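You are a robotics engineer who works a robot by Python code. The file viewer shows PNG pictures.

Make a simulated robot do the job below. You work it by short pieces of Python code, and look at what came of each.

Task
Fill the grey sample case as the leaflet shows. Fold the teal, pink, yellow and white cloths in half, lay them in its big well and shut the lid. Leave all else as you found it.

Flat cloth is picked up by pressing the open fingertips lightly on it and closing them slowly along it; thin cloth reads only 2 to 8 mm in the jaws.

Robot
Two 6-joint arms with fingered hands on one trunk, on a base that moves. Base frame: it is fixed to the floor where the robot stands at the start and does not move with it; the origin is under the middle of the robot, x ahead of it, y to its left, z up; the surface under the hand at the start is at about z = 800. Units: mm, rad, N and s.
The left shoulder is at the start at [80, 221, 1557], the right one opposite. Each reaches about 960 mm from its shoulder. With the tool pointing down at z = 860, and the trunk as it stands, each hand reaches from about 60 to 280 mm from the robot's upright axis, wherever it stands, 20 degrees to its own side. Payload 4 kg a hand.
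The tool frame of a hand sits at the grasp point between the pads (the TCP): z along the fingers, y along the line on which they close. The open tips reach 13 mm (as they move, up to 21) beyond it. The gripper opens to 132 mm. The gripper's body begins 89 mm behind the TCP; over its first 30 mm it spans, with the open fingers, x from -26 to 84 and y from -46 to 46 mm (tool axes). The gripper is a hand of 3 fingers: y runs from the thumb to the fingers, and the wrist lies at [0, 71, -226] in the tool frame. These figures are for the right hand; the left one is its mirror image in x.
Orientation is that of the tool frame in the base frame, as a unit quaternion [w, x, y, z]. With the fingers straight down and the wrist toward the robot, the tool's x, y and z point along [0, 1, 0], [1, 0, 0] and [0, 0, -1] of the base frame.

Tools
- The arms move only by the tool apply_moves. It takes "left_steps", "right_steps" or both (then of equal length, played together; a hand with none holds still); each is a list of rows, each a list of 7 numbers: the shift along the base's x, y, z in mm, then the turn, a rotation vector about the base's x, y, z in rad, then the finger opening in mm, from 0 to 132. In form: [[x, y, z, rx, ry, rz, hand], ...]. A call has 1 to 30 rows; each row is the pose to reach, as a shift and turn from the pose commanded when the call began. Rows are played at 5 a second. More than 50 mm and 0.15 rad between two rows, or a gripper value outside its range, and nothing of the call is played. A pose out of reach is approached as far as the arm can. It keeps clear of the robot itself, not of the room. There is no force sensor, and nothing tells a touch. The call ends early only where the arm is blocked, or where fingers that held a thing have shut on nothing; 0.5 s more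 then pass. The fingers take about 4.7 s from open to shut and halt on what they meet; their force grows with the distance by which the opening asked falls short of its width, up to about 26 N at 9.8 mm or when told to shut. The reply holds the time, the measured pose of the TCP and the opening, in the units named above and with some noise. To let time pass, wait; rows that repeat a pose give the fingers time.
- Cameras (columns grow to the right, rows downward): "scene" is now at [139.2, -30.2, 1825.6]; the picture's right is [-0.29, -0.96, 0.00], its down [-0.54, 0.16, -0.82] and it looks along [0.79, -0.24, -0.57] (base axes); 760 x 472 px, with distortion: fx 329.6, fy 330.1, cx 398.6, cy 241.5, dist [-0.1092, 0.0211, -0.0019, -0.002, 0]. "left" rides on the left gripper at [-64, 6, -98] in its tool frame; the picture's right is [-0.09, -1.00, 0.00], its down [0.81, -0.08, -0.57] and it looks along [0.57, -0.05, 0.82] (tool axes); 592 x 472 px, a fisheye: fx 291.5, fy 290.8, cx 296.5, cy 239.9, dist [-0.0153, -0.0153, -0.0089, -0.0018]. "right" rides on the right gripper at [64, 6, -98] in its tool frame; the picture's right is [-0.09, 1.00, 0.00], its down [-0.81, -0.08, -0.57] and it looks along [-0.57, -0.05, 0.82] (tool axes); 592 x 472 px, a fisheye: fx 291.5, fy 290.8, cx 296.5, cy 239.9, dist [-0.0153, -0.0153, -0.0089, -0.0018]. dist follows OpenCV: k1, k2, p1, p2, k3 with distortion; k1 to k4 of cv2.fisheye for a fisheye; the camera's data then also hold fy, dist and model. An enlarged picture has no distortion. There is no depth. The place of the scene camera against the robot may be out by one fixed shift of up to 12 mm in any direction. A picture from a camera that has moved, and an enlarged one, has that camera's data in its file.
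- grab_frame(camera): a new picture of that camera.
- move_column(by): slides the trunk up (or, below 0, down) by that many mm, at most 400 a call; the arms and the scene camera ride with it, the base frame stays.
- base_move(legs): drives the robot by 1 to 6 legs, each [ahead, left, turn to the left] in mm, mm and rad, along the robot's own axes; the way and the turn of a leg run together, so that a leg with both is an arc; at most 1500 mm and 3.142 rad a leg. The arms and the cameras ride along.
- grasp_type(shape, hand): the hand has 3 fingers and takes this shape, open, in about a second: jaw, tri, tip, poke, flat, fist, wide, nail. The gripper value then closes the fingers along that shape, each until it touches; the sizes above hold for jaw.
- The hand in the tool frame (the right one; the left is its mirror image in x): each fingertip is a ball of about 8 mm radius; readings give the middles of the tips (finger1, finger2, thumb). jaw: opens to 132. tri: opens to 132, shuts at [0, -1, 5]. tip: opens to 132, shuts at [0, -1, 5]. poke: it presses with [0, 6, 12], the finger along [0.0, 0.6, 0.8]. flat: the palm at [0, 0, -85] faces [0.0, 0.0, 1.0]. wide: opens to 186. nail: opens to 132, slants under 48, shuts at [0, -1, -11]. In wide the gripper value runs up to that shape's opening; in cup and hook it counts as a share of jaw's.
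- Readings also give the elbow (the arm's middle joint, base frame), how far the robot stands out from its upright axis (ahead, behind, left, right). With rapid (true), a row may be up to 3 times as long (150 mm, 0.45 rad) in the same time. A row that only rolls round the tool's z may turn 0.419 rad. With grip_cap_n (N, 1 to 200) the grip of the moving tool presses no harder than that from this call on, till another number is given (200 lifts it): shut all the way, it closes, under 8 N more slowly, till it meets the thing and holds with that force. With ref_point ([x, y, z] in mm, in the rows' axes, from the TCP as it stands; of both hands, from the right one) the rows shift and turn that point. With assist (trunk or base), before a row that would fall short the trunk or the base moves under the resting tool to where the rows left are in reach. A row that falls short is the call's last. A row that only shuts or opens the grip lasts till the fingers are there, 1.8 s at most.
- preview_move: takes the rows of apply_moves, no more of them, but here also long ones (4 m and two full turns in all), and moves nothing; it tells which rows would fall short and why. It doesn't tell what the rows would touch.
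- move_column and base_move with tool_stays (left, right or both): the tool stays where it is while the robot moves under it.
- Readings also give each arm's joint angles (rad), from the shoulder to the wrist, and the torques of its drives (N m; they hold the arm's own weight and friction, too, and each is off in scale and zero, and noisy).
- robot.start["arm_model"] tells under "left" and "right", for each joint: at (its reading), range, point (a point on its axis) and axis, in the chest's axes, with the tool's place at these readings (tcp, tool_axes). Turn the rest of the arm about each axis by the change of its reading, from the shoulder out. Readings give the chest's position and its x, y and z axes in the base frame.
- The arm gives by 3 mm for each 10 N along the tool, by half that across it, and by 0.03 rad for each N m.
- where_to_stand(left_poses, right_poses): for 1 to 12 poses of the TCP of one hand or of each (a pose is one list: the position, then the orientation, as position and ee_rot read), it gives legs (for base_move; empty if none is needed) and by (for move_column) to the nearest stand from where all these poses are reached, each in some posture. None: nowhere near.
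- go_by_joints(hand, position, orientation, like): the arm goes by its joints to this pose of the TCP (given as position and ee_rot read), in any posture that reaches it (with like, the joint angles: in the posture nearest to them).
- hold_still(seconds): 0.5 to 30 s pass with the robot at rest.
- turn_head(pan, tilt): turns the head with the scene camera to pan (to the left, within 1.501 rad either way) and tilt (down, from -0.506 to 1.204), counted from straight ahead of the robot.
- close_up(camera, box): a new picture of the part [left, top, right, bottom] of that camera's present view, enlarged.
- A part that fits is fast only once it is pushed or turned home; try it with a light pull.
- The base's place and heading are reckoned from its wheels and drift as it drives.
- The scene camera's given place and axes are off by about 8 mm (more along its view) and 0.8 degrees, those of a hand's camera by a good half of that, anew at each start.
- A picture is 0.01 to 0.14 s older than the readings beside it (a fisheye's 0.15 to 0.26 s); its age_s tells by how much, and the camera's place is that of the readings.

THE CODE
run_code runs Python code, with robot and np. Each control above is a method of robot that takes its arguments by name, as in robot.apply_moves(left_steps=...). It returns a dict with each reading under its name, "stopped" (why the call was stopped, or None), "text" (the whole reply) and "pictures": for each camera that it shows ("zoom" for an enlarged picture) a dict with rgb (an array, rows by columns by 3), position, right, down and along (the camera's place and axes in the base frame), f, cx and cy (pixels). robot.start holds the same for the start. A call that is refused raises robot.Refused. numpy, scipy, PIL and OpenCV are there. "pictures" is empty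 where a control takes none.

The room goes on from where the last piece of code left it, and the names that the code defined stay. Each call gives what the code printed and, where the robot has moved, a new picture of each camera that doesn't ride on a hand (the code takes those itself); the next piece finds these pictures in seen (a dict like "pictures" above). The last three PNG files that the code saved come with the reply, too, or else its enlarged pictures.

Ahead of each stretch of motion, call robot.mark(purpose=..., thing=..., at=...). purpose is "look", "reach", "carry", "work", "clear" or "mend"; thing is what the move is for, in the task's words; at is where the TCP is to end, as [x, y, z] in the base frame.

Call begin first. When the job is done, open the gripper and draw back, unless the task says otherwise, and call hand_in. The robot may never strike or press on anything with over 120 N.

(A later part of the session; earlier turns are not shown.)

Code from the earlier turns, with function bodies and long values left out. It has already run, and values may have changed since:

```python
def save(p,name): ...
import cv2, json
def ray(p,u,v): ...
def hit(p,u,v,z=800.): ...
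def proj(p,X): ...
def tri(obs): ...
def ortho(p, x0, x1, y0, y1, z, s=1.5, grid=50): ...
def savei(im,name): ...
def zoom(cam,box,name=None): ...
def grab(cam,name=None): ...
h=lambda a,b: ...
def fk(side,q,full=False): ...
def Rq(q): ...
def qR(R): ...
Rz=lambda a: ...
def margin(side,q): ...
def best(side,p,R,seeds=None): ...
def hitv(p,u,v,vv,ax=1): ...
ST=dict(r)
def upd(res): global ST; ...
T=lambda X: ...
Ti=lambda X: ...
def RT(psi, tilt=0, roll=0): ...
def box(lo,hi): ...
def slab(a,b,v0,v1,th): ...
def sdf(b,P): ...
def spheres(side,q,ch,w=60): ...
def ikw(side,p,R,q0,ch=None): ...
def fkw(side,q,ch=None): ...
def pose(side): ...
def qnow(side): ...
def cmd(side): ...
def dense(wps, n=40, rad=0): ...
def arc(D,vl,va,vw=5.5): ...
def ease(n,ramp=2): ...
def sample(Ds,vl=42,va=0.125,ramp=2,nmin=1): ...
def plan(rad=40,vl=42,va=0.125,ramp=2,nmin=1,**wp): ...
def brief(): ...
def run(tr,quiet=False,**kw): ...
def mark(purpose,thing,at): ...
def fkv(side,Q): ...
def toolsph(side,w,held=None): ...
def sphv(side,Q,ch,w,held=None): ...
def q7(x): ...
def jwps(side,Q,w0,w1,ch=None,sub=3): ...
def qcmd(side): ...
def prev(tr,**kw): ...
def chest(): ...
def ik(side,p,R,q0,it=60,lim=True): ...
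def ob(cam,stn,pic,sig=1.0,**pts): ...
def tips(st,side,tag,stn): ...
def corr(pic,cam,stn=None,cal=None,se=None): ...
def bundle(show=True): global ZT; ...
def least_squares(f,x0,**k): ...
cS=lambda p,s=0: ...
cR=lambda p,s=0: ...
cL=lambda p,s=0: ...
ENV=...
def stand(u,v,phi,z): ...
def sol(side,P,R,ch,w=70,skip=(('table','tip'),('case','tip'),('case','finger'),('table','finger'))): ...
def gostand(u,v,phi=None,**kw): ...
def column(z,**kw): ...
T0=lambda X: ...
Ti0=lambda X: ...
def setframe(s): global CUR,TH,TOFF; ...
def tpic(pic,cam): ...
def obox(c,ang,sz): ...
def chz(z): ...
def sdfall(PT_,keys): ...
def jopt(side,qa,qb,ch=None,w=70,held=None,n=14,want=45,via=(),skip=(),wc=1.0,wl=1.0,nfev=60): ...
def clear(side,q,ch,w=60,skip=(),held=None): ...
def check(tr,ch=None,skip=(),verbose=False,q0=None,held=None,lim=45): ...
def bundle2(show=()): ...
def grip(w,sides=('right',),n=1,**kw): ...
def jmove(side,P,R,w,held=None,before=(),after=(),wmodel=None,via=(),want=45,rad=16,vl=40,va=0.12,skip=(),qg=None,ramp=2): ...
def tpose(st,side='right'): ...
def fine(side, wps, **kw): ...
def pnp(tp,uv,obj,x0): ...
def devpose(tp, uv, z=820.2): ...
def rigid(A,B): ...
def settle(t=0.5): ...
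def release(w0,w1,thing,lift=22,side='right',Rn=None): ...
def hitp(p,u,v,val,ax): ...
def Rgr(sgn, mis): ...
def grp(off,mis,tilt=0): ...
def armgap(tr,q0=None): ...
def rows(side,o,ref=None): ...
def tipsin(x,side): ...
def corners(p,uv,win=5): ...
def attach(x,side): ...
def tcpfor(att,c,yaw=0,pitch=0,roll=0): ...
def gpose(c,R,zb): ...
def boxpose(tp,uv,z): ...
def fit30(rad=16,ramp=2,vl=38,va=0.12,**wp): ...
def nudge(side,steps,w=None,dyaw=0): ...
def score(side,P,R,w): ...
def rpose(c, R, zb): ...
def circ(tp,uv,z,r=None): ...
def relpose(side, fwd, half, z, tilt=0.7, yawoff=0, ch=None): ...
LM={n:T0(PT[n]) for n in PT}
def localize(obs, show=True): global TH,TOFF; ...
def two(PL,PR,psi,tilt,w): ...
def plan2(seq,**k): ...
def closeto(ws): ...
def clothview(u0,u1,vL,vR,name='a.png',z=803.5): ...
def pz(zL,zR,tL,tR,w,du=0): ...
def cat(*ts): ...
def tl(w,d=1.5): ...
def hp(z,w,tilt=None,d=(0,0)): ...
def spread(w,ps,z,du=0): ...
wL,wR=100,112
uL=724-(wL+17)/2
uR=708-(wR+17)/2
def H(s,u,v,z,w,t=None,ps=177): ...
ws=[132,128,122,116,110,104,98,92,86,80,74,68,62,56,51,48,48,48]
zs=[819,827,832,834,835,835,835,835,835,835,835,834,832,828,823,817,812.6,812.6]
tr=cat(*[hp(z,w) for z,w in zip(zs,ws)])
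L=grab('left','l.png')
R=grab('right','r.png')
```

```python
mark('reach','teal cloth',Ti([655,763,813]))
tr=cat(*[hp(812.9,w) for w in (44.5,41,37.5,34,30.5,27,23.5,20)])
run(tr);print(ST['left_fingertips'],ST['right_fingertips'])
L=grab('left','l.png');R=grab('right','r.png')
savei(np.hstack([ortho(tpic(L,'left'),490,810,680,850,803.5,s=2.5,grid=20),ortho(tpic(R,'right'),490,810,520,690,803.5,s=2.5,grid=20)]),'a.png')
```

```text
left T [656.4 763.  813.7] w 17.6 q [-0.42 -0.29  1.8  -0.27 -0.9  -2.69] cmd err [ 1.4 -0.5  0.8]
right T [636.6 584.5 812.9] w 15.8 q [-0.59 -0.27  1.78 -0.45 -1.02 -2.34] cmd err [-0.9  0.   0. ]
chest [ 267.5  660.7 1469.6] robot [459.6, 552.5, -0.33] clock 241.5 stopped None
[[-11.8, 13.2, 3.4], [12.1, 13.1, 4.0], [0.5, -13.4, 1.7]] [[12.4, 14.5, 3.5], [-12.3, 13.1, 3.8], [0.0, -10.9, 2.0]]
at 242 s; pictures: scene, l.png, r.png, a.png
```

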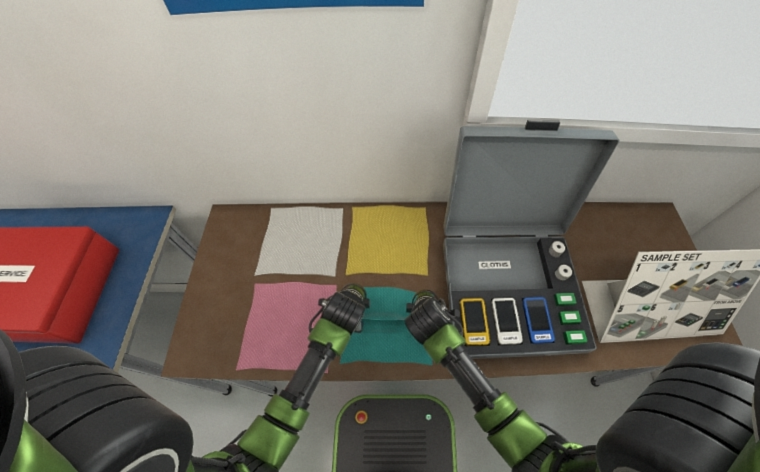

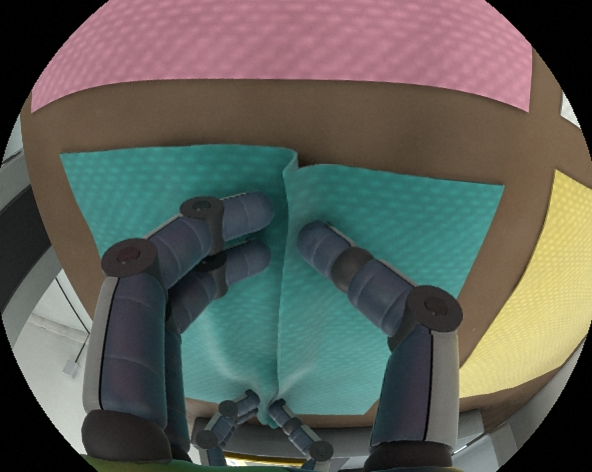

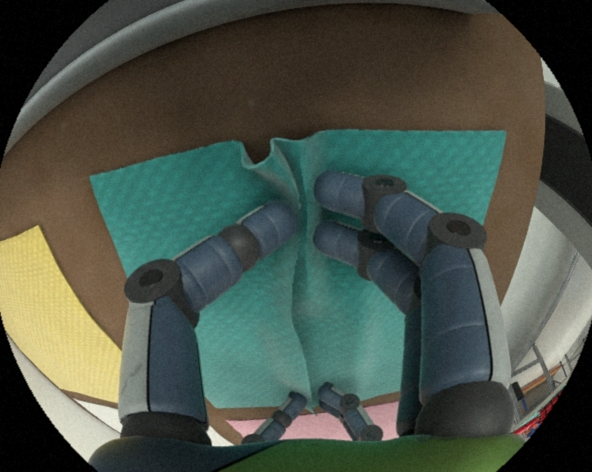

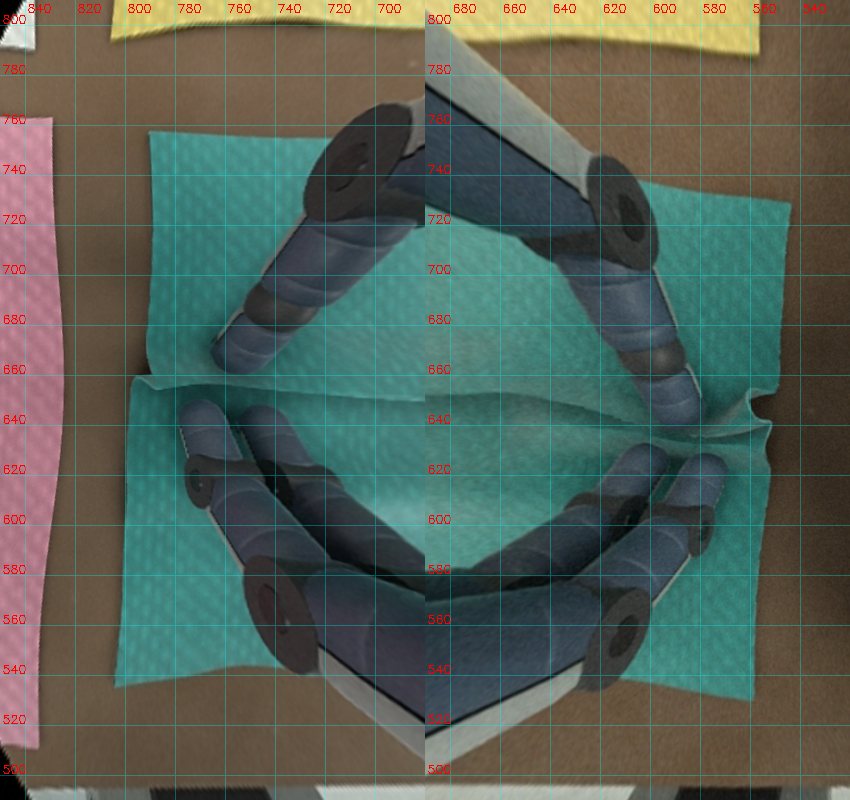

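```python
tr=cat(hp(812.7,14),hp(812.7,0),hp(812.7,0),hp(812.7,0))
run(tr);settle();print(ST['left_fingertips'],ST['right_fingertips'])
L=grab('left','l.png');R=grab('right','r.png')
savei(np.hstack([ortho(tpic(L,'left'),490,810,680,850,803.5,s=2.5,grid=20),ortho(tpic(R,'right'),490,810,520,690,803.5,s=2.5,grid=20)]),'a.png')
```

```text
left T [655.5 763.4 812.3] w 8.3 q [-0.42 -0.29  1.8  -0.27 -0.9  -2.69] cmd err [ 0.5 -0.1 -0.4]
right T [636.5 584.8 811.8] w 10.4 q [-0.59 -0.27  1.78 -0.45 -1.02 -2.33] cmd err [-1.   0.3 -0.9]
chest [ 267.6  660.7 1469.6] robot [459.6, 552.6, -0.33] clock 243.5 stopped None
[[-11.7, 5.6, 1.1], [11.9, 6.5, 3.2], [-0.5, -5.3, -0.4]] [[12.1, 7.1, 1.6], [-12.3, 8.1, 3.0], [-0.2, -4.6, 0.0]]
at 244 s; pictures: scene, l.png, r.png, a.png
```

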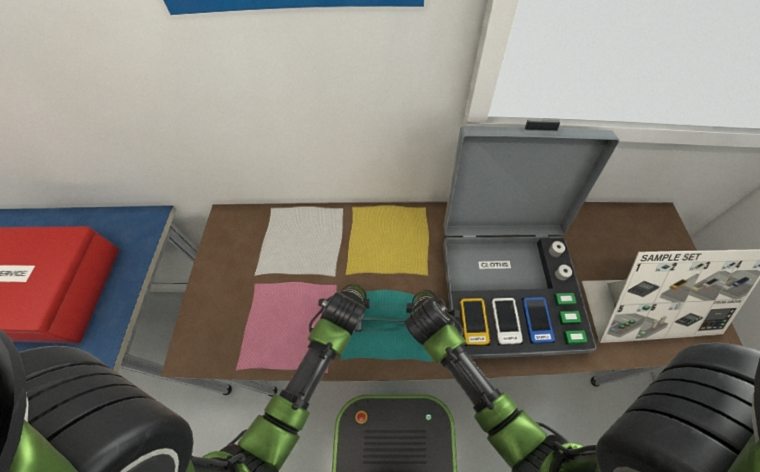

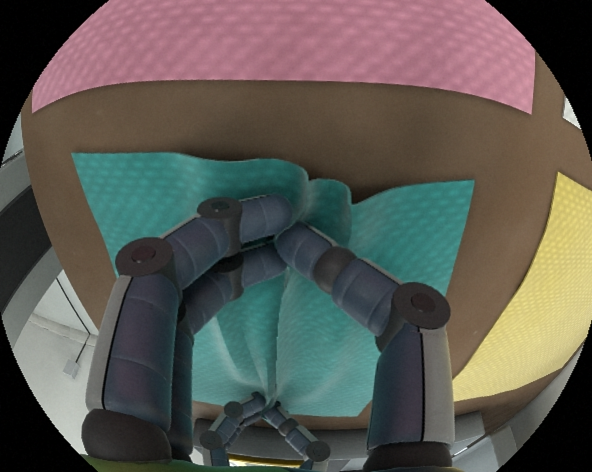

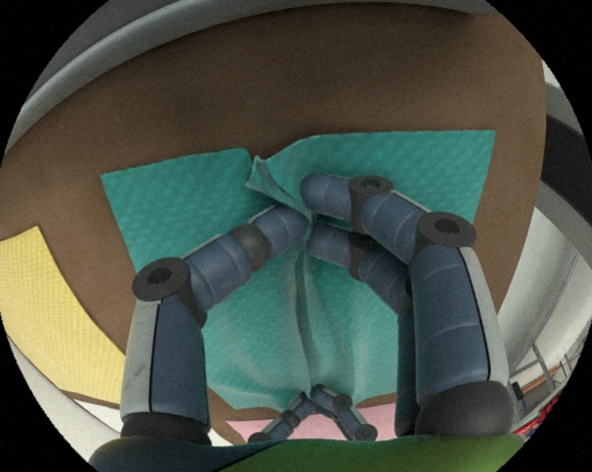

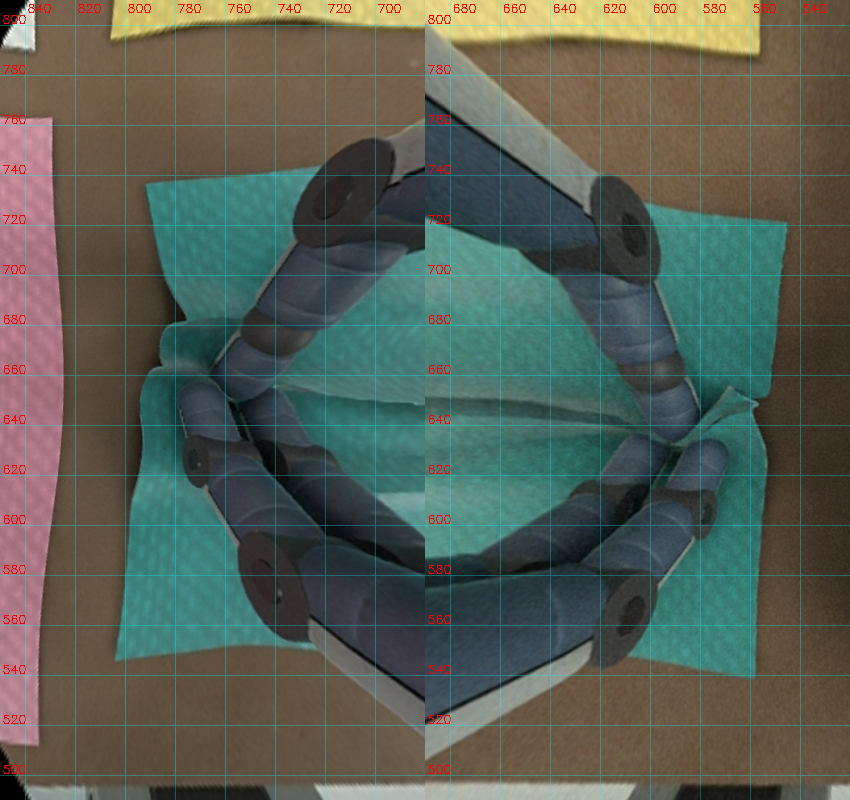

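```python
mark('work','teal cloth',Ti([655,763,860]))
tr=cat(*[hp(z,0,tilt=2.4) for z in (817,826,838,851,860)])
run(tr);settle();print(ST['left_fingertips'],ST['right_fingertips'])
L=grab('left','l.png');R=grab('right','r.png');z=zoom('scene',[310,270,470,380],'z.png')
```

```text
left T [655.8 764.1 858.7] w 8.3 q [-0.42 -0.3   1.94 -0.24 -1.03 -2.74] cmd err [ 0.8  0.6 -1.3]
right T [636.7 584.6 858.1] w 10.1 q [-0.59 -0.28  1.93 -0.42 -1.14 -2.4 ] cmd err [-0.8  0.1 -1.9]
chest [ 268.1  660.7 1469.6] robot [459.6, 552.6, -0.33] clock 245.4 stopped None
[[-11.7, 5.6, 1.1], [11.9, 6.5, 3.2], [-0.5, -5.3, -0.4]] [[12.8, 8.0, 2.5], [-12.3, 8.1, 3.0], [-0.2, -4.6, 0.0]]
at 247 s; pictures: scene, l.png, r.png, z.png
```

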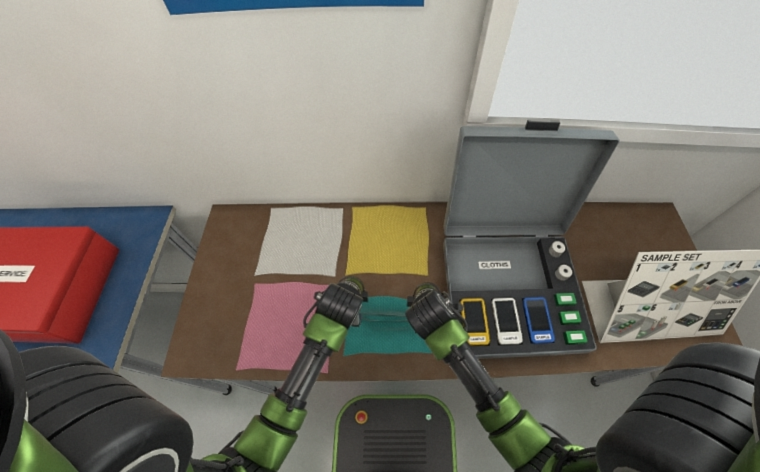

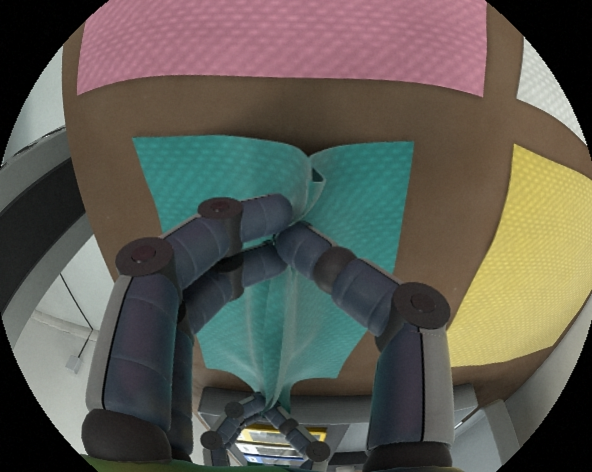

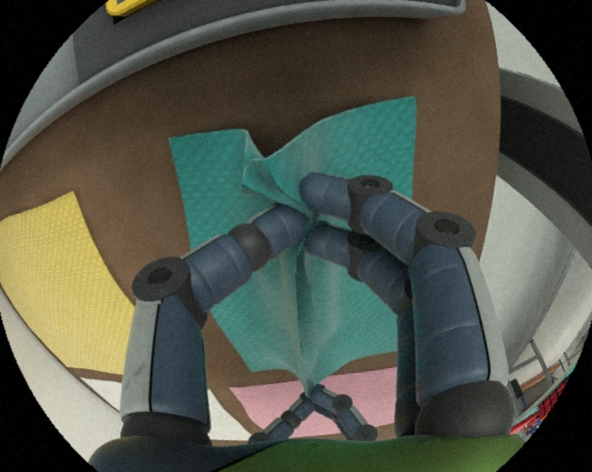

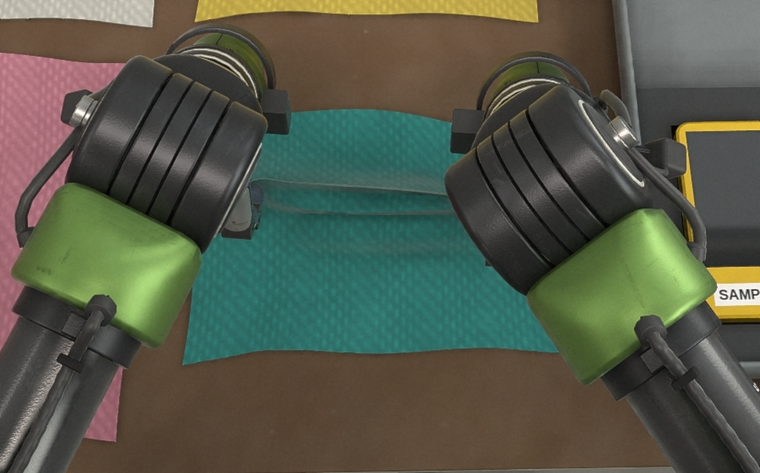

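```python
mark('work','teal cloth',Ti([670,763,990]))
tr=plan2([two((654,763,900),(642,584.5,900),177,1,0),two((655,763,950),(655,584.5,950),180,-3,0),two((690,763,992),(690,584.5,992),180,-8,0)],rad=30,vl=26)
check(tr);armgap(tr)
run(tr);settle();print(ST['left_fingertips'],ST['right_fingertips'])
L=grab('left','l.png');R=grab('right','r.png');z=zoom('scene',[300,250,490,380],'z.png')
```

```text
left 8 rows; ikerr 0.000 margin 0.27 maxdq 0.07 q [-0.45 -0.26  2.27 -0.35 -1.24 -2.7 ] {}
right 8 rows; ikerr 0.000 margin 0.34 maxdq 0.06 q [-0.55 -0.21  2.22 -0.41 -1.28 -2.64] {}
arm gap (50, 2, 'wrist', 'wrist')
left T [691.  763.8 990.7] w 6.8 q [-0.44 -0.26  2.26 -0.35 -1.23 -2.71] cmd err [ 1.   0.8 -1.3]
right T [689.7 584.2 990.3] w 10.1 q [-0.55 -0.21  2.22 -0.41 -1.28 -2.64] cmd err [-0.3 -0.3 -1.7]
chest [ 268.4  660.7 1469.6] robot [459.6, 552.6, -0.33] clock 249.9 stopped None
[[-12.1, 6.3, 2.7], [11.9, 6.5, 3.2], [0.4, -4.2, 0.2]] [[12.1, 8.7, 1.6], [-12.3, 8.1, 3.0], [-0.2, -4.6, 0.0]]
at 251 s; pictures: scene, l.png, r.png, z.png
```

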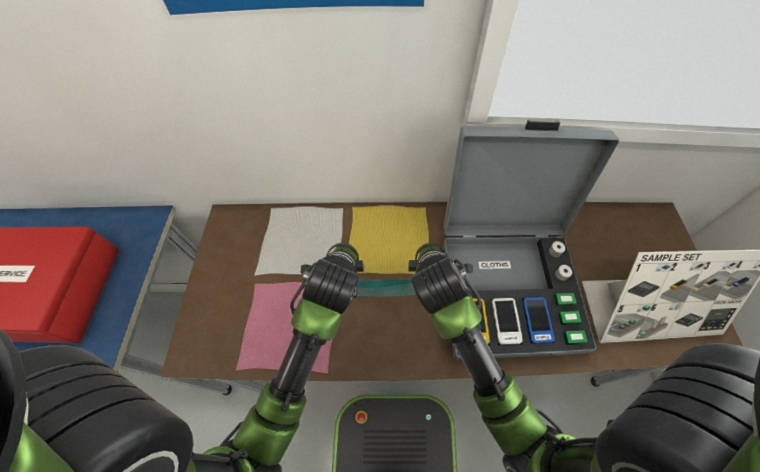

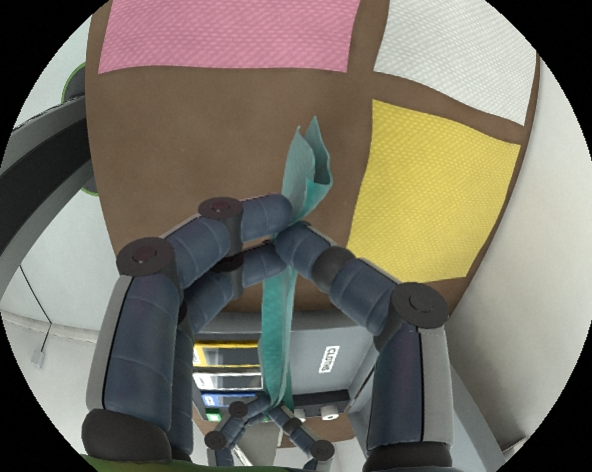

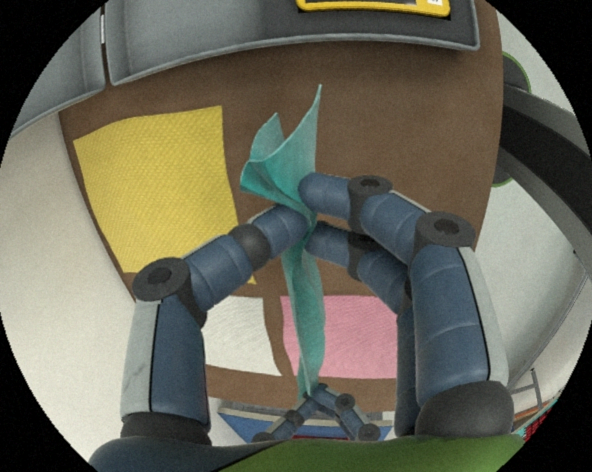

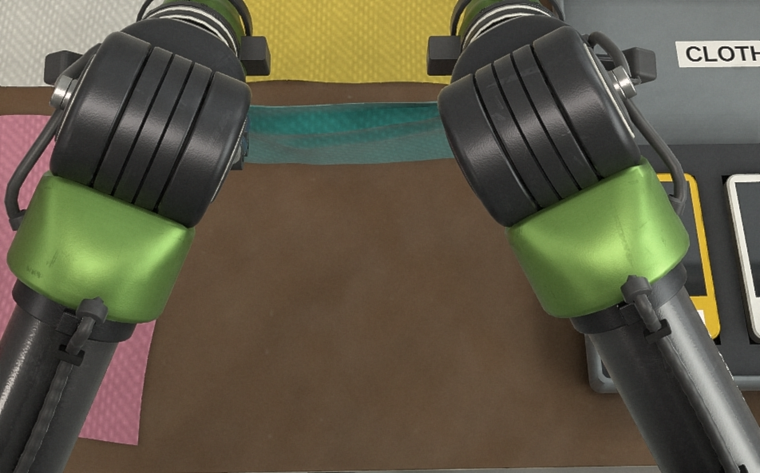

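```python
def hitu(p,x,y,u):
    o,d=ray(p,x,y);return o+d*(u-o[0])/d[0]
def hitv(p,x,y,v):
    o,d=ray(p,x,y);return o+d*(v-o[1])/d[1]
zt=tpic(z,'scene')
for x,y in ((260,164),(350,162),(435,159),(260,106),(350,103),(435,102)): print((x,y),hitu(zt,x,y,688).round(1),hitu(zt,x,y,680).round(1))
Lt=tpic(L,'left');Rt=tpic(R,'right')
for x,y in ((300,126),(315,117)): print('L',[hit(Lt,x,y,zz).round(0) for zz in (860,875,890)])
for x,y in ((320,85),(276,113)): print('R',[hit(Rt,x,y,zz).round(0) for zz in (860,875,890)])
a=zoom('left',[240,90,380,260],'zl.png');b=zoom('right',[220,70,360,240],'zr.png')
```

```text
(260, 164) [688.  745.3 900.5] [680.  743.  921.2]
(350, 162) [688.  679.  903.1] [680.  678.5 923.7]
(435, 159) [688.  616.7 907.7] [680.  617.7 928.2]
(260, 106) [ 688.   735.9 1005. ] [ 680.   733.9 1023. ]
(350, 103) [ 688.   676.6 1008.8] [ 680.   676.1 1026.7]
(435, 102) [ 688.   620.8 1009.4] [ 680.   621.7 1027.3]
L [array([714., 781., 860.]), array([711., 784., 875.]), array([709., 787., 890.])]
L [array([725., 789., 860.]), array([722., 792., 875.]), array([718., 795., 890.])]
R [array([685., 541., 860.]), array([685., 540., 875.]), array([684., 539., 890.])]
R [array([722., 562., 860.]), array([719., 559., 875.]), array([715., 557., 890.])]
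at 251 s; pictures: zl.png, zr.png
```

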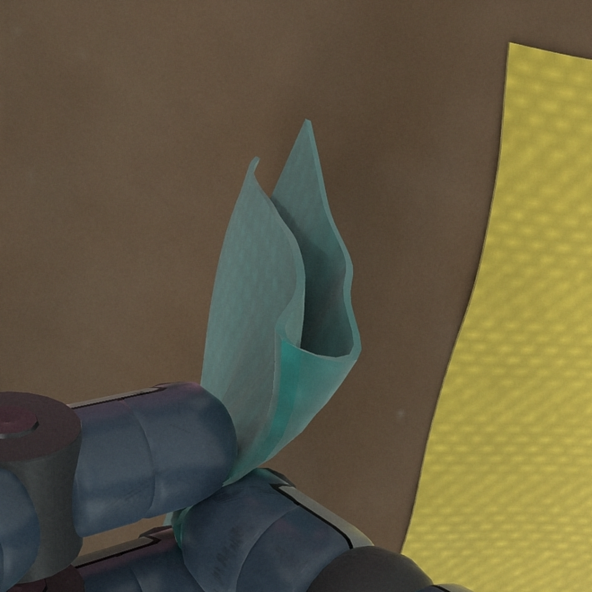

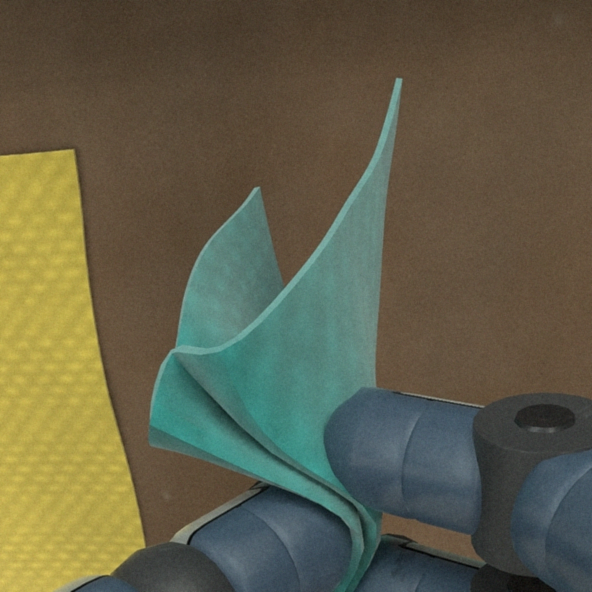

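```python
ch=stand(264,334,0,1470)
def layseq(vL,vR,zf=805.5,u1=872,u2=762,t1=-15,t2=-30,L=120):
    pts=[(u1-40,zf+175,t1),(u1,zf+150,t1),(u1,zf+L-6,t1),(u1-25,zf+L-38,t1-4),(u1-60,zf+L-72,t2+5),(u2+15,zf+26,t2),(u2,zf+17,t2)]
    return pts
for (u,z,t) in layseq(437,258):
    o=[]
    for s,v in(('left',437),('right',258)):
        r=sol(s,(u,v,z),RT(180,t),ch,w=8,skip=())
        o.append(None if r is None else (round(float(r[1]),2),round(float(r[0][6]),2),r[2][:2]))
    print((u,z,t),o)
```

```text
(832, 980.5, -15) [(0.21, -2.8, [(79, 'lidL', 'finger'), (101, 'lid', 'finger')]), (0.29, -2.72, [(101, 'lid', 'finger'), (111, 'leaf', 'cam')])]
(872, 955.5, -15) [(0.2, -2.8, [(53, 'lidL', 'finger'), (57, 'lid', 'finger')]), (0.29, -2.71, [(57, 'lid', 'finger'), (93, 'lidR', 'cam')])]
(872, 919.5, -15) [(0.24, -2.76, [(51, 'lidL', 'finger'), (52, 'lid', 'finger')]), (0.34, -2.67, [(52, 'lid', 'finger'), (62, 'case', 'tip')])]
(847, 887.5, -19) [(0.37, -2.63, [(29, 'case', 'tip'), (62, 'lidL', 'finger')]), (0.48, -2.52, [(29, 'case', 'tip'), (65, 'rollP2', 'tip')])]
(812, 853.5, -25) [(0.69, -2.31, [(-5, 'case', 'tip'), (32, 'table', 'tip')]), (0.81, -2.19, [(-5, 'case', 'tip'), (32, 'table', 'tip')])]
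(777, 831.5, -30) [(0.92, -1.87, [(-27, 'case', 'tip'), (10, 'table', 'tip')]), (0.96, -1.8, [(-27, 'case', 'tip'), (10, 'table', 'tip')])]
(762, 822.5, -30) [(0.9, -1.78, [(-29, 'case', 'tip'), (-1, 'yelP', 'finger')]), (0.93, -1.73, [(-29, 'case', 'tip'), (0, 'blueP', 'finger')])]
at 251 s; pictures: none, as the robot has not moved
```

```python
def bx(u0,u1,v0,v1,z0,z1): return (np.array([(u0+u1)/2,(v0+v1)/2,(z0+z1)/2]),np.eye(3),np.array([(u1-u0)/2,(v1-v0)/2,(z1-z0)/2]))
ENV_case=ENV.pop('case')
ENV['cnear']=bx(540,726,108,503,800,836.5);ENV['cfar']=bx(897,905,108,503,800,842);ENV['cleft']=bx(540,905,497,504,800,842);ENV['cright']=bx(540,905,108,194,800,836.5)
ENV['crimN']=bx(539,546,108,503,800,842);ENV['crimR']=bx(540,905,107,114,800,842)
for t in (0,-5,-10,-15,-20,-25):
  for u in (755,765):
    o=[]
    for s,v in(('left',437),('right',258)):
        r=sol(s,(u,v,820),RT(180,t),ch,w=22,skip=(('table','tip'),('table','finger')))
        o.append(None if r is None else (round(float(r[1]),2),round(float(r[0][6]),2),r[2][:2]))
    print((u,t),o)
```

```text
(755, 0) [(0.29, -2.71, [(-6, 'cnear', 'tip'), (9, 'yelP', 'finger')]), (0.39, -2.61, [(-6, 'cnear', 'tip'), (10, 'blueP', 'finger')])]
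(765, 0) [(0.28, -2.72, [(0, 'cnear', 'tip'), (17, 'yelP', 'finger')]), (0.38, -2.62, [(0, 'cnear', 'tip'), (18, 'blueP', 'finger')])]
(755, -5) [(0.36, -2.64, [(-7, 'cnear', 'tip'), (4, 'yelP', 'finger')]), (0.46, -2.54, [(-7, 'cnear', 'tip'), (5, 'blueP', 'finger')])]
(765, -5) [(0.34, -2.66, [(-4, 'cnear', 'tip'), (12, 'yelP', 'finger')]), (0.45, -2.55, [(-4, 'cnear', 'tip'), (14, 'blueP', 'finger')])]
(755, -10) [(0.45, -2.56, [(-9, 'cnear', 'tip'), (0, 'yelP', 'finger')]), (0.56, -2.44, [(-9, 'cnear', 'tip'), (0, 'blueP', 'finger')])]
(765, -10) [(0.43, -2.57, [(-7, 'cnear', 'tip'), (8, 'yelP', 'finger')]), (0.54, -2.46, [(-7, 'cnear', 'tip'), (10, 'blueP', 'finger')])]
(755, -15) [(0.57, -2.43, [(-12, 'cnear', 'tip'), (-5, 'yelP', 'finger')]), (0.69, -2.31, [(-12, 'cnear', 'tip'), (-3, 'blueP', 'finger')])]
(765, -15) [(0.55, -2.45, [(-10, 'cnear', 'tip'), (4, 'yelP', 'finger')]), (0.67, -2.33, [(-10, 'cnear', 'tip'), (6, 'blueP', 'finger')])]
(755, -20) [(0.74, -2.26, [(-15, 'cnear', 'tip'), (-8, 'yelP', 'finger')]), (0.86, -2.15, [(-15, 'cnear', 'tip'), (-5, 'blueP', 'finger')])]
(765, -20) [(0.72, -2.29, [(-11, 'cnear', 'tip'), (1, 'yelP', 'finger')]), (0.83, -2.17, [(-11, 'cnear', 'tip'), (4, 'blueP', 'finger')])]
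(755, -25) [(0.9, -2.03, [(-19, 'cnear', 'tip'), (-10, 'yelP', 'finger')]), (0.94, -1.94, [(-19, 'cnear', 'tip'), (-7, 'blueP', 'finger')])]
(765, -25) [(0.93, -2.06, [(-12, 'cnear', 'tip'), (0, 'yelP', 'finger')]), (0.96, -1.96, [(-12, 'cnear', 'tip'), (2, 'blueP', 'finger')])]
at 251 s; pictures: none, as the robot has not moved
```

```python
mark('carry','teal cloth',Ti([688,437,990]))
gostand(265,334,0);settle()
S=grab('scene','s.png');L=grab('left','l.png');R=grab('right','r.png')
```

```text
leg [   0.16 -326.31] 0.011134219331339734
left T [686.7 427.6 991. ] w 6.8 q [-0.44 -0.26  2.26 -0.35 -1.23 -2.71] cmd err 
right T [686.  248.5 990.2] w 10.1 q [-0.55 -0.21  2.22 -0.41 -1.28 -2.64] cmd err 
chest [ 264.4  323.3 1469.6] robot [350.9, 237.8, -0.323] clock 253.4 stopped None
at 255 s; pictures: scene, s.png, l.png, r.png
```

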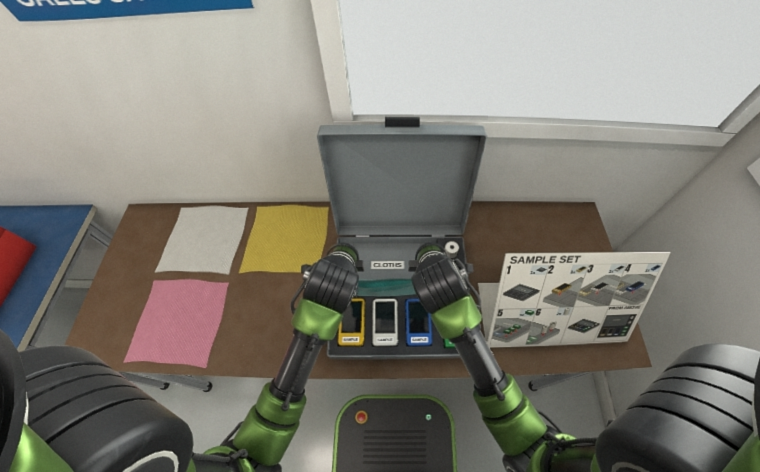

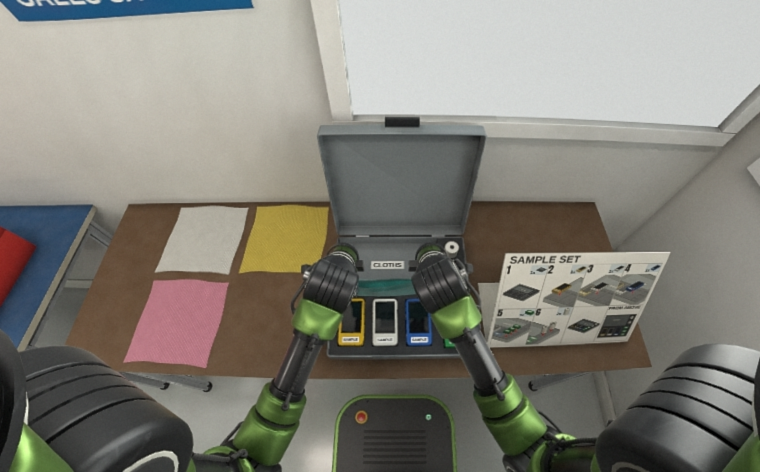

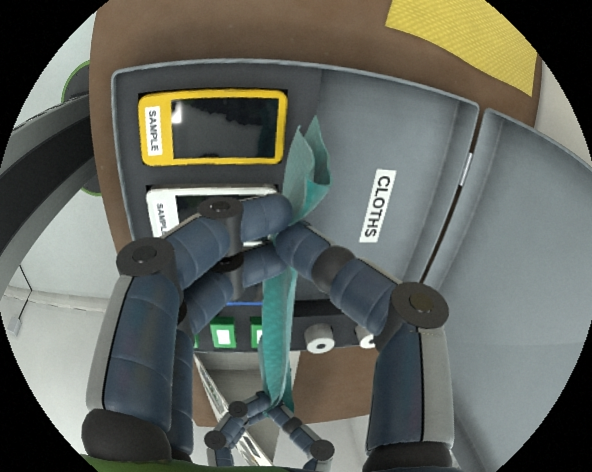

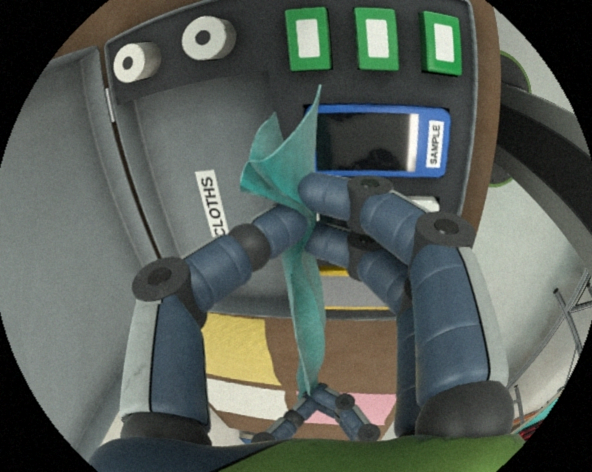

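```python
localize([(L,'left','cBL',378.5,169),(L,'left','cTL',396,172),(L,'left','cBR',359,240),(L,'left','cTR',375.5,243),(L,'left','yFR',386,25),
          (R,'right','cTR',195,175),(R,'right','cBR',214.5,170),(R,'right','wellFR',266,72)])
brief()
def overlay(pic,cam,names,name):
    im=pic['rgb'].copy();im=cv2.resize(im,None,fx=2,fy=2,interpolation=cv2.INTER_CUBIC);tp=tpic(pic,cam)
    for n in names:
        x,y=proj(tp,LM[n] if isinstance(n,str) else n)[0]*2+0.5
        cv2.circle(im,(int(x),int(y)),4,(255,0,0),1)
    savei(im,name)
overlay(S,'scene',['wFL','wFR','wBL','wBR','pFL','pFR','pBL','pBR','yFL','yBL','cBL','cTR','LTL','LBR','tabBR','lidTL','latL','latR'],'s2.png')
```

```text
shift [-0.5 -0.6] deg -0.3 base [261.6 326.6] phi 0.07
[[2.5, -1.2], [-0.8, -3.5], [0.7, 2.7], [-0.5, -2.9], [-0.1, 2.2], [-1.6, 2.4], [-1.9, -0.6], [3.1, 0.4]]
left T [685.7 430.  991. ] w 6.8 q [-0.44 -0.26  2.26 -0.35 -1.23 -2.71] cmd err 
right T [685.9 250.9 990.2] w 10.1 q [-0.55 -0.21  2.22 -0.41 -1.28 -2.64] cmd err 
chest [ 264.   323.7 1469.6] robot [350.9, 237.8, -0.323] clock 254.0 stopped None
at 255 s; pictures: s2.png
```

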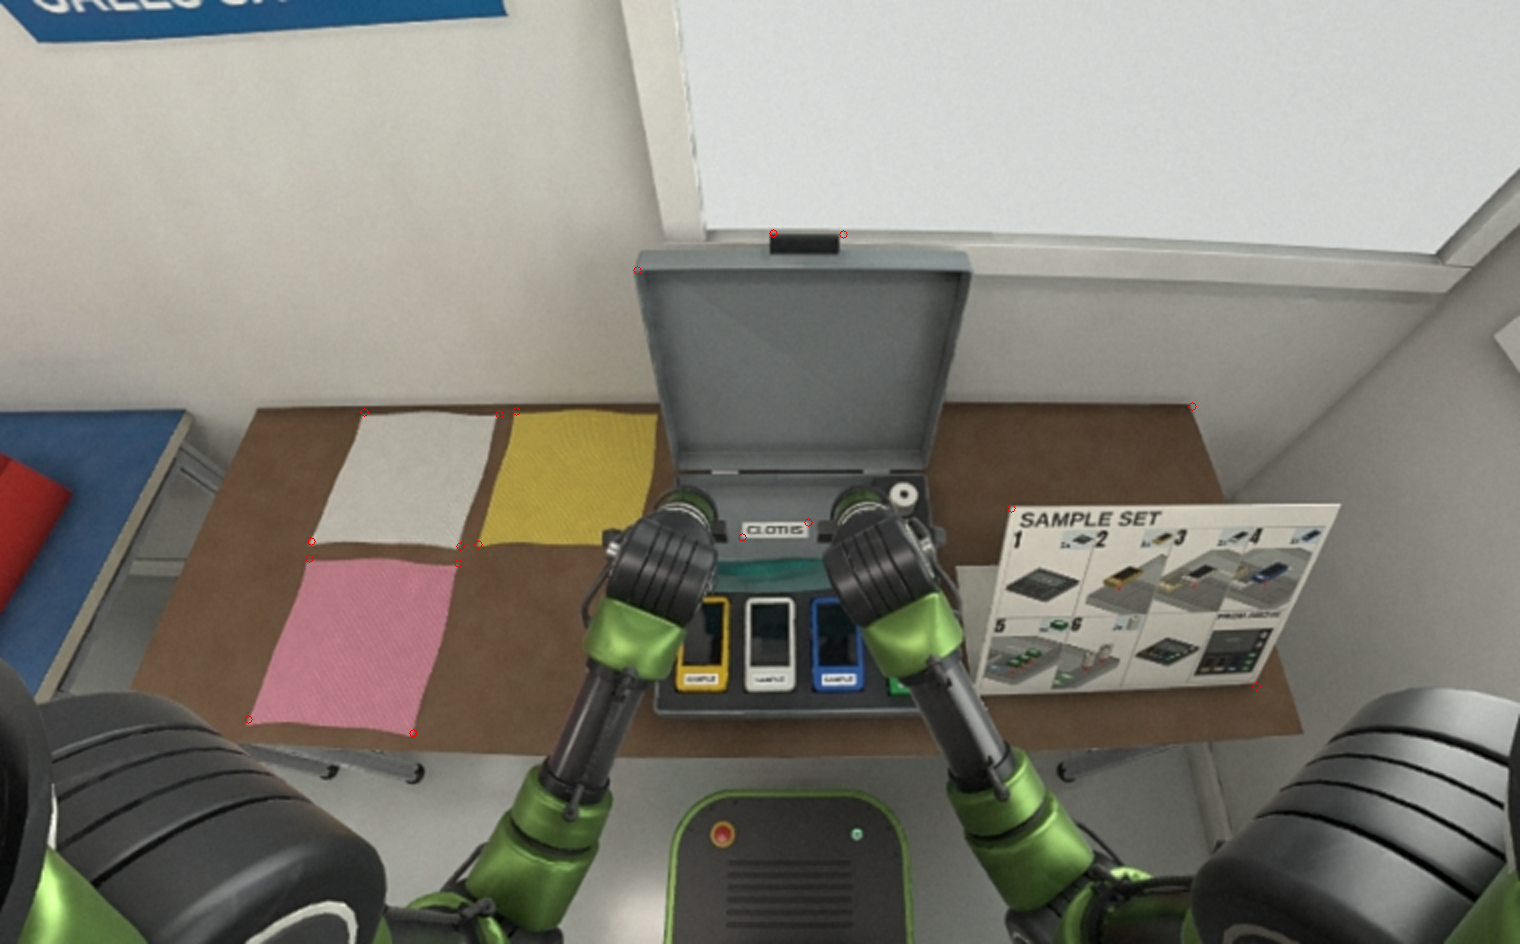

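```python
mark('carry','teal cloth',Ti([888,437,932]))
vL,vR=437,258
def P2(u,z,t,w=0,dv=0): return two((u,vL+dv,z),(u,vR+dv,z),180,t,w)
tr=plan2([P2(820,985,-13),P2(880,958,-15),P2(886,932,-15)],rad=40,vl=30)
check(tr);armgap(tr)
run(tr);settle()
L=grab('left','l.png');R=grab('right','r.png');z=zoom('scene',[310,200,480,320],'z.png')
```

```text
left 10 rows; ikerr 0.000 margin 0.17 maxdq 0.10 q [-0.25  0.13  1.64 -0.28 -0.84 -2.81] {'lid': (42, 'finger', 9)}
right 10 rows; ikerr 0.000 margin 0.29 maxdq 0.10 q [-0.36  0.17  1.58 -0.38 -0.87 -2.67] {'lid': (42, 'finger', 9)}
arm gap (51, 0, 'wrist', 'wrist')
left T [886.  437.6 932.2] w 6.8 q [-0.25  0.13  1.64 -0.27 -0.84 -2.81] cmd err [-0.   0.6  0.2]
right T [885.8 258.5 931.8] w 10.1 q [-0.36  0.17  1.59 -0.39 -0.86 -2.67] cmd err [-0.2  0.5 -0.2]
chest [ 265.6  324.2 1469.6] robot [350.9, 237.8, -0.323] clock 258.4 stopped None
at 259 s; pictures: scene, l.png, r.png, z.png
```

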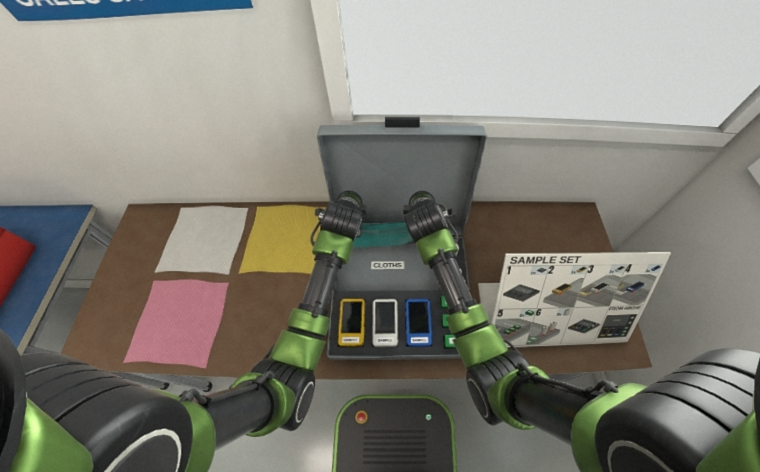

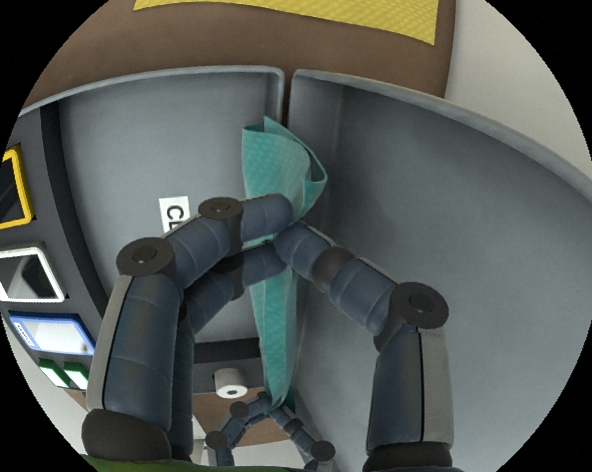

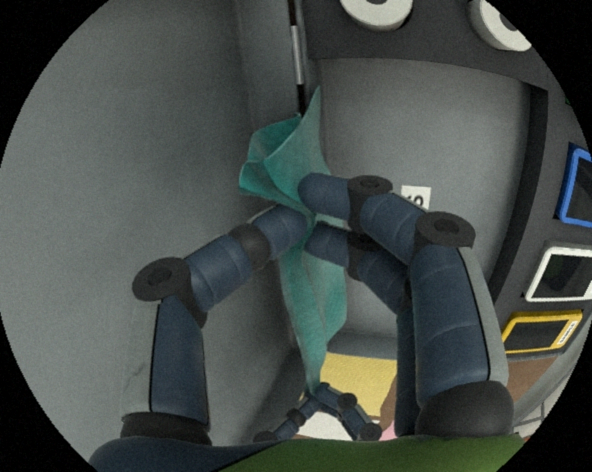

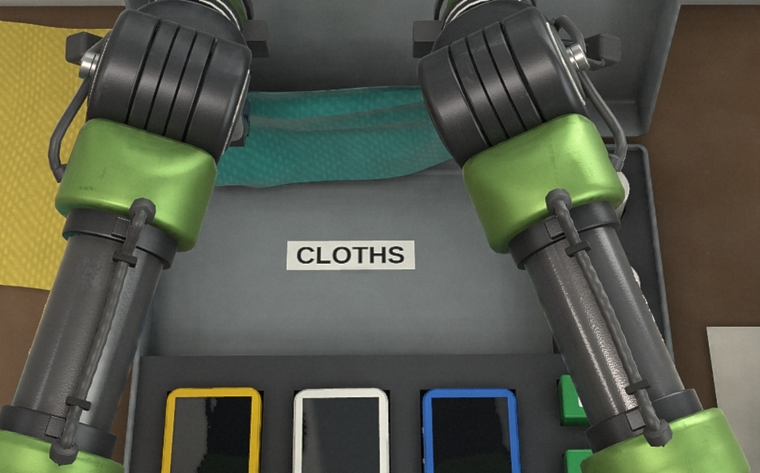

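```python
zt=tpic(z,'scene')
for x,y in ((225,186),(290,184),(350,180),(420,172),(450,163)): print((x,y),[hitu(zt,x,y,u).round(0) for u in (880,888,896)])
Lt=tpic(L,'left');Rt=tpic(R,'right')
for x,y in ((243,126),(266,116)): print('L',[hit(Lt,x,y,zz).round(0) for zz in (807,820,835)])
for x,y in ((319,87),(301,115)): print('R',[hit(Rt,x,y,zz).round(0) for zz in (807,820,842)])
print(hit(zt,350,355,836),hit(zt,146,355,836),hit(zt,287,241,805),hit(zt,415,269,805))
```

```text
(225, 186) [array([880., 449., 811.]), array([888., 451., 797.]), array([896., 453., 783.])]
(290, 184) [array([880., 397., 815.]), array([888., 398., 801.]), array([896., 399., 786.])]
(350, 180) [array([880., 349., 821.]), array([888., 349., 807.]), array([896., 349., 793.])]
(420, 172) [array([880., 293., 834.]), array([888., 293., 820.]), array([896., 292., 807.])]
(450, 163) [array([880., 270., 848.]), array([888., 269., 835.]), array([896., 269., 821.])]
L [array([880., 454., 807.]), array([878., 457., 820.]), array([877., 461., 835.])]
L [array([897., 462., 807.]), array([894., 465., 820.]), array([892., 468., 835.])]
R [array([898., 217., 807.]), array([896., 216., 820.]), array([892., 214., 842.])]
R [array([914., 239., 807.]), array([911., 236., 820.]), array([905., 232., 842.])]
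[725.58 346.04 836.  ] [725.54 493.64 836.  ] [833.88 397.85 805.  ] [809.56 297.25 805.  ]
at 259 s; pictures: none, as the robot has not moved
```

```python
mark('carry','teal cloth',Ti([767,437,822]))
tr=plan2([P2(862,921,-14),P2(804,850,-8),P2(784,827,-6),P2(767,822,-5)],rad=16,vl=17)
check(tr,lim=15);armgap(tr)
run(tr);settle()
L=grab('left','l.png');R=grab('right','r.png');z=zoom('scene',[310,200,480,320],'z.png')
```

```text
left 12 rows; ikerr 0.000 margin 0.20 maxdq 0.03 q [-0.31 -0.08  1.61 -0.31 -0.8  -2.7 ] {'table': (5, 'tip', 11), 'cnear': (4, 'tip', 11)}
right 12 rows; ikerr 0.000 margin 0.33 maxdq 0.03 q [-0.44 -0.03  1.56 -0.41 -0.84 -2.54] {'table': (5, 'tip', 11), 'cnear': (4, 'tip', 11)}
arm gap (51, 0, 'wrist', 'wrist')
left T [766.5 436.9 821.6] w 6.8 q [-0.31 -0.08  1.61 -0.31 -0.79 -2.69] cmd err [-0.5 -0.1 -0.4]
right T [767.3 258.4 822.8] w 10.1 q [-0.44 -0.03  1.56 -0.42 -0.83 -2.53] cmd err [0.3 0.4 0.8]
chest [ 264.8  324.1 1469.6] robot [350.9, 237.8, -0.323] clock 261.9 stopped None
at 263 s; pictures: scene, l.png, r.png, z.png
```

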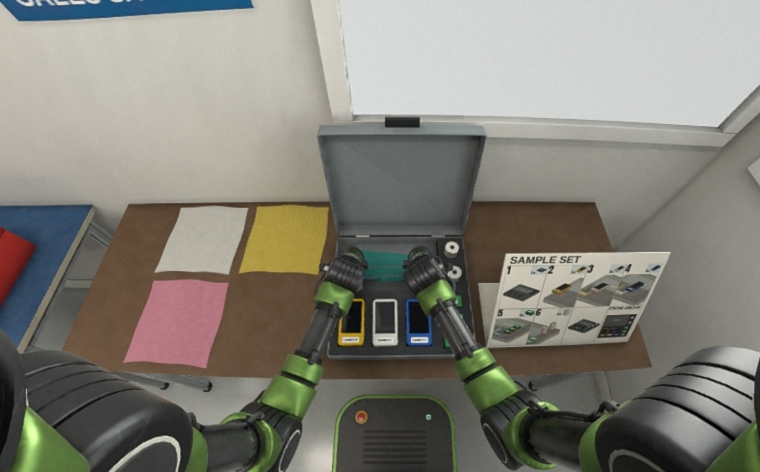

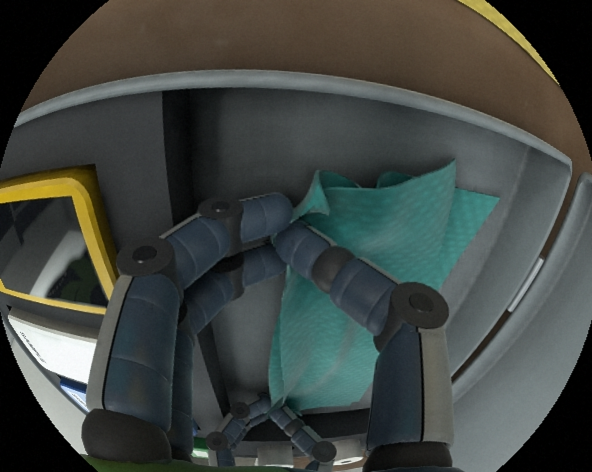

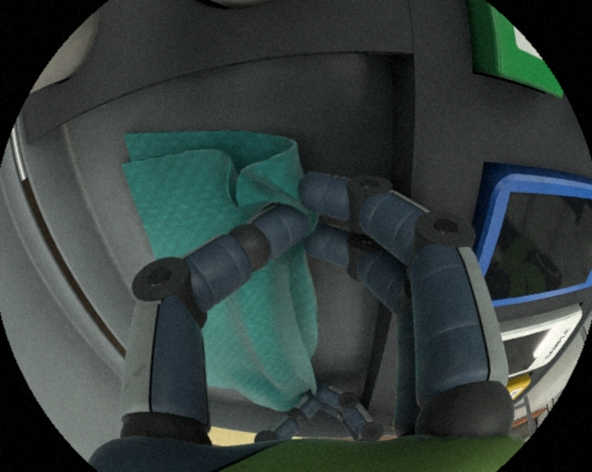

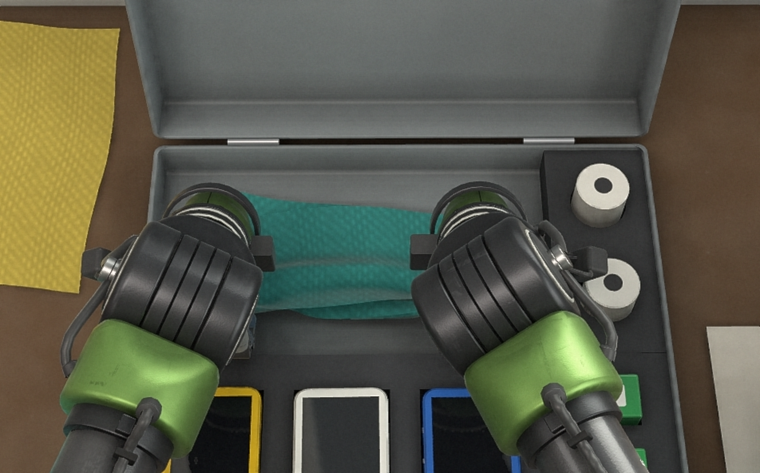

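```python
def br(im,g=0.7): return (255*(im/255.)**g).astype(np.uint8)
savei(br(np.hstack([ortho(tpic(L,'left'),715,910,340,510,808,s=3,grid=20),ortho(tpic(R,'right'),715,910,180,350,808,s=3,grid=20)])),'a.png')
savei(br(ortho(tpic(z,'scene'),715,910,180,510,808,s=3,grid=20)),'b.png')
```

```text
at 263 s; pictures: a.png, b.png
```

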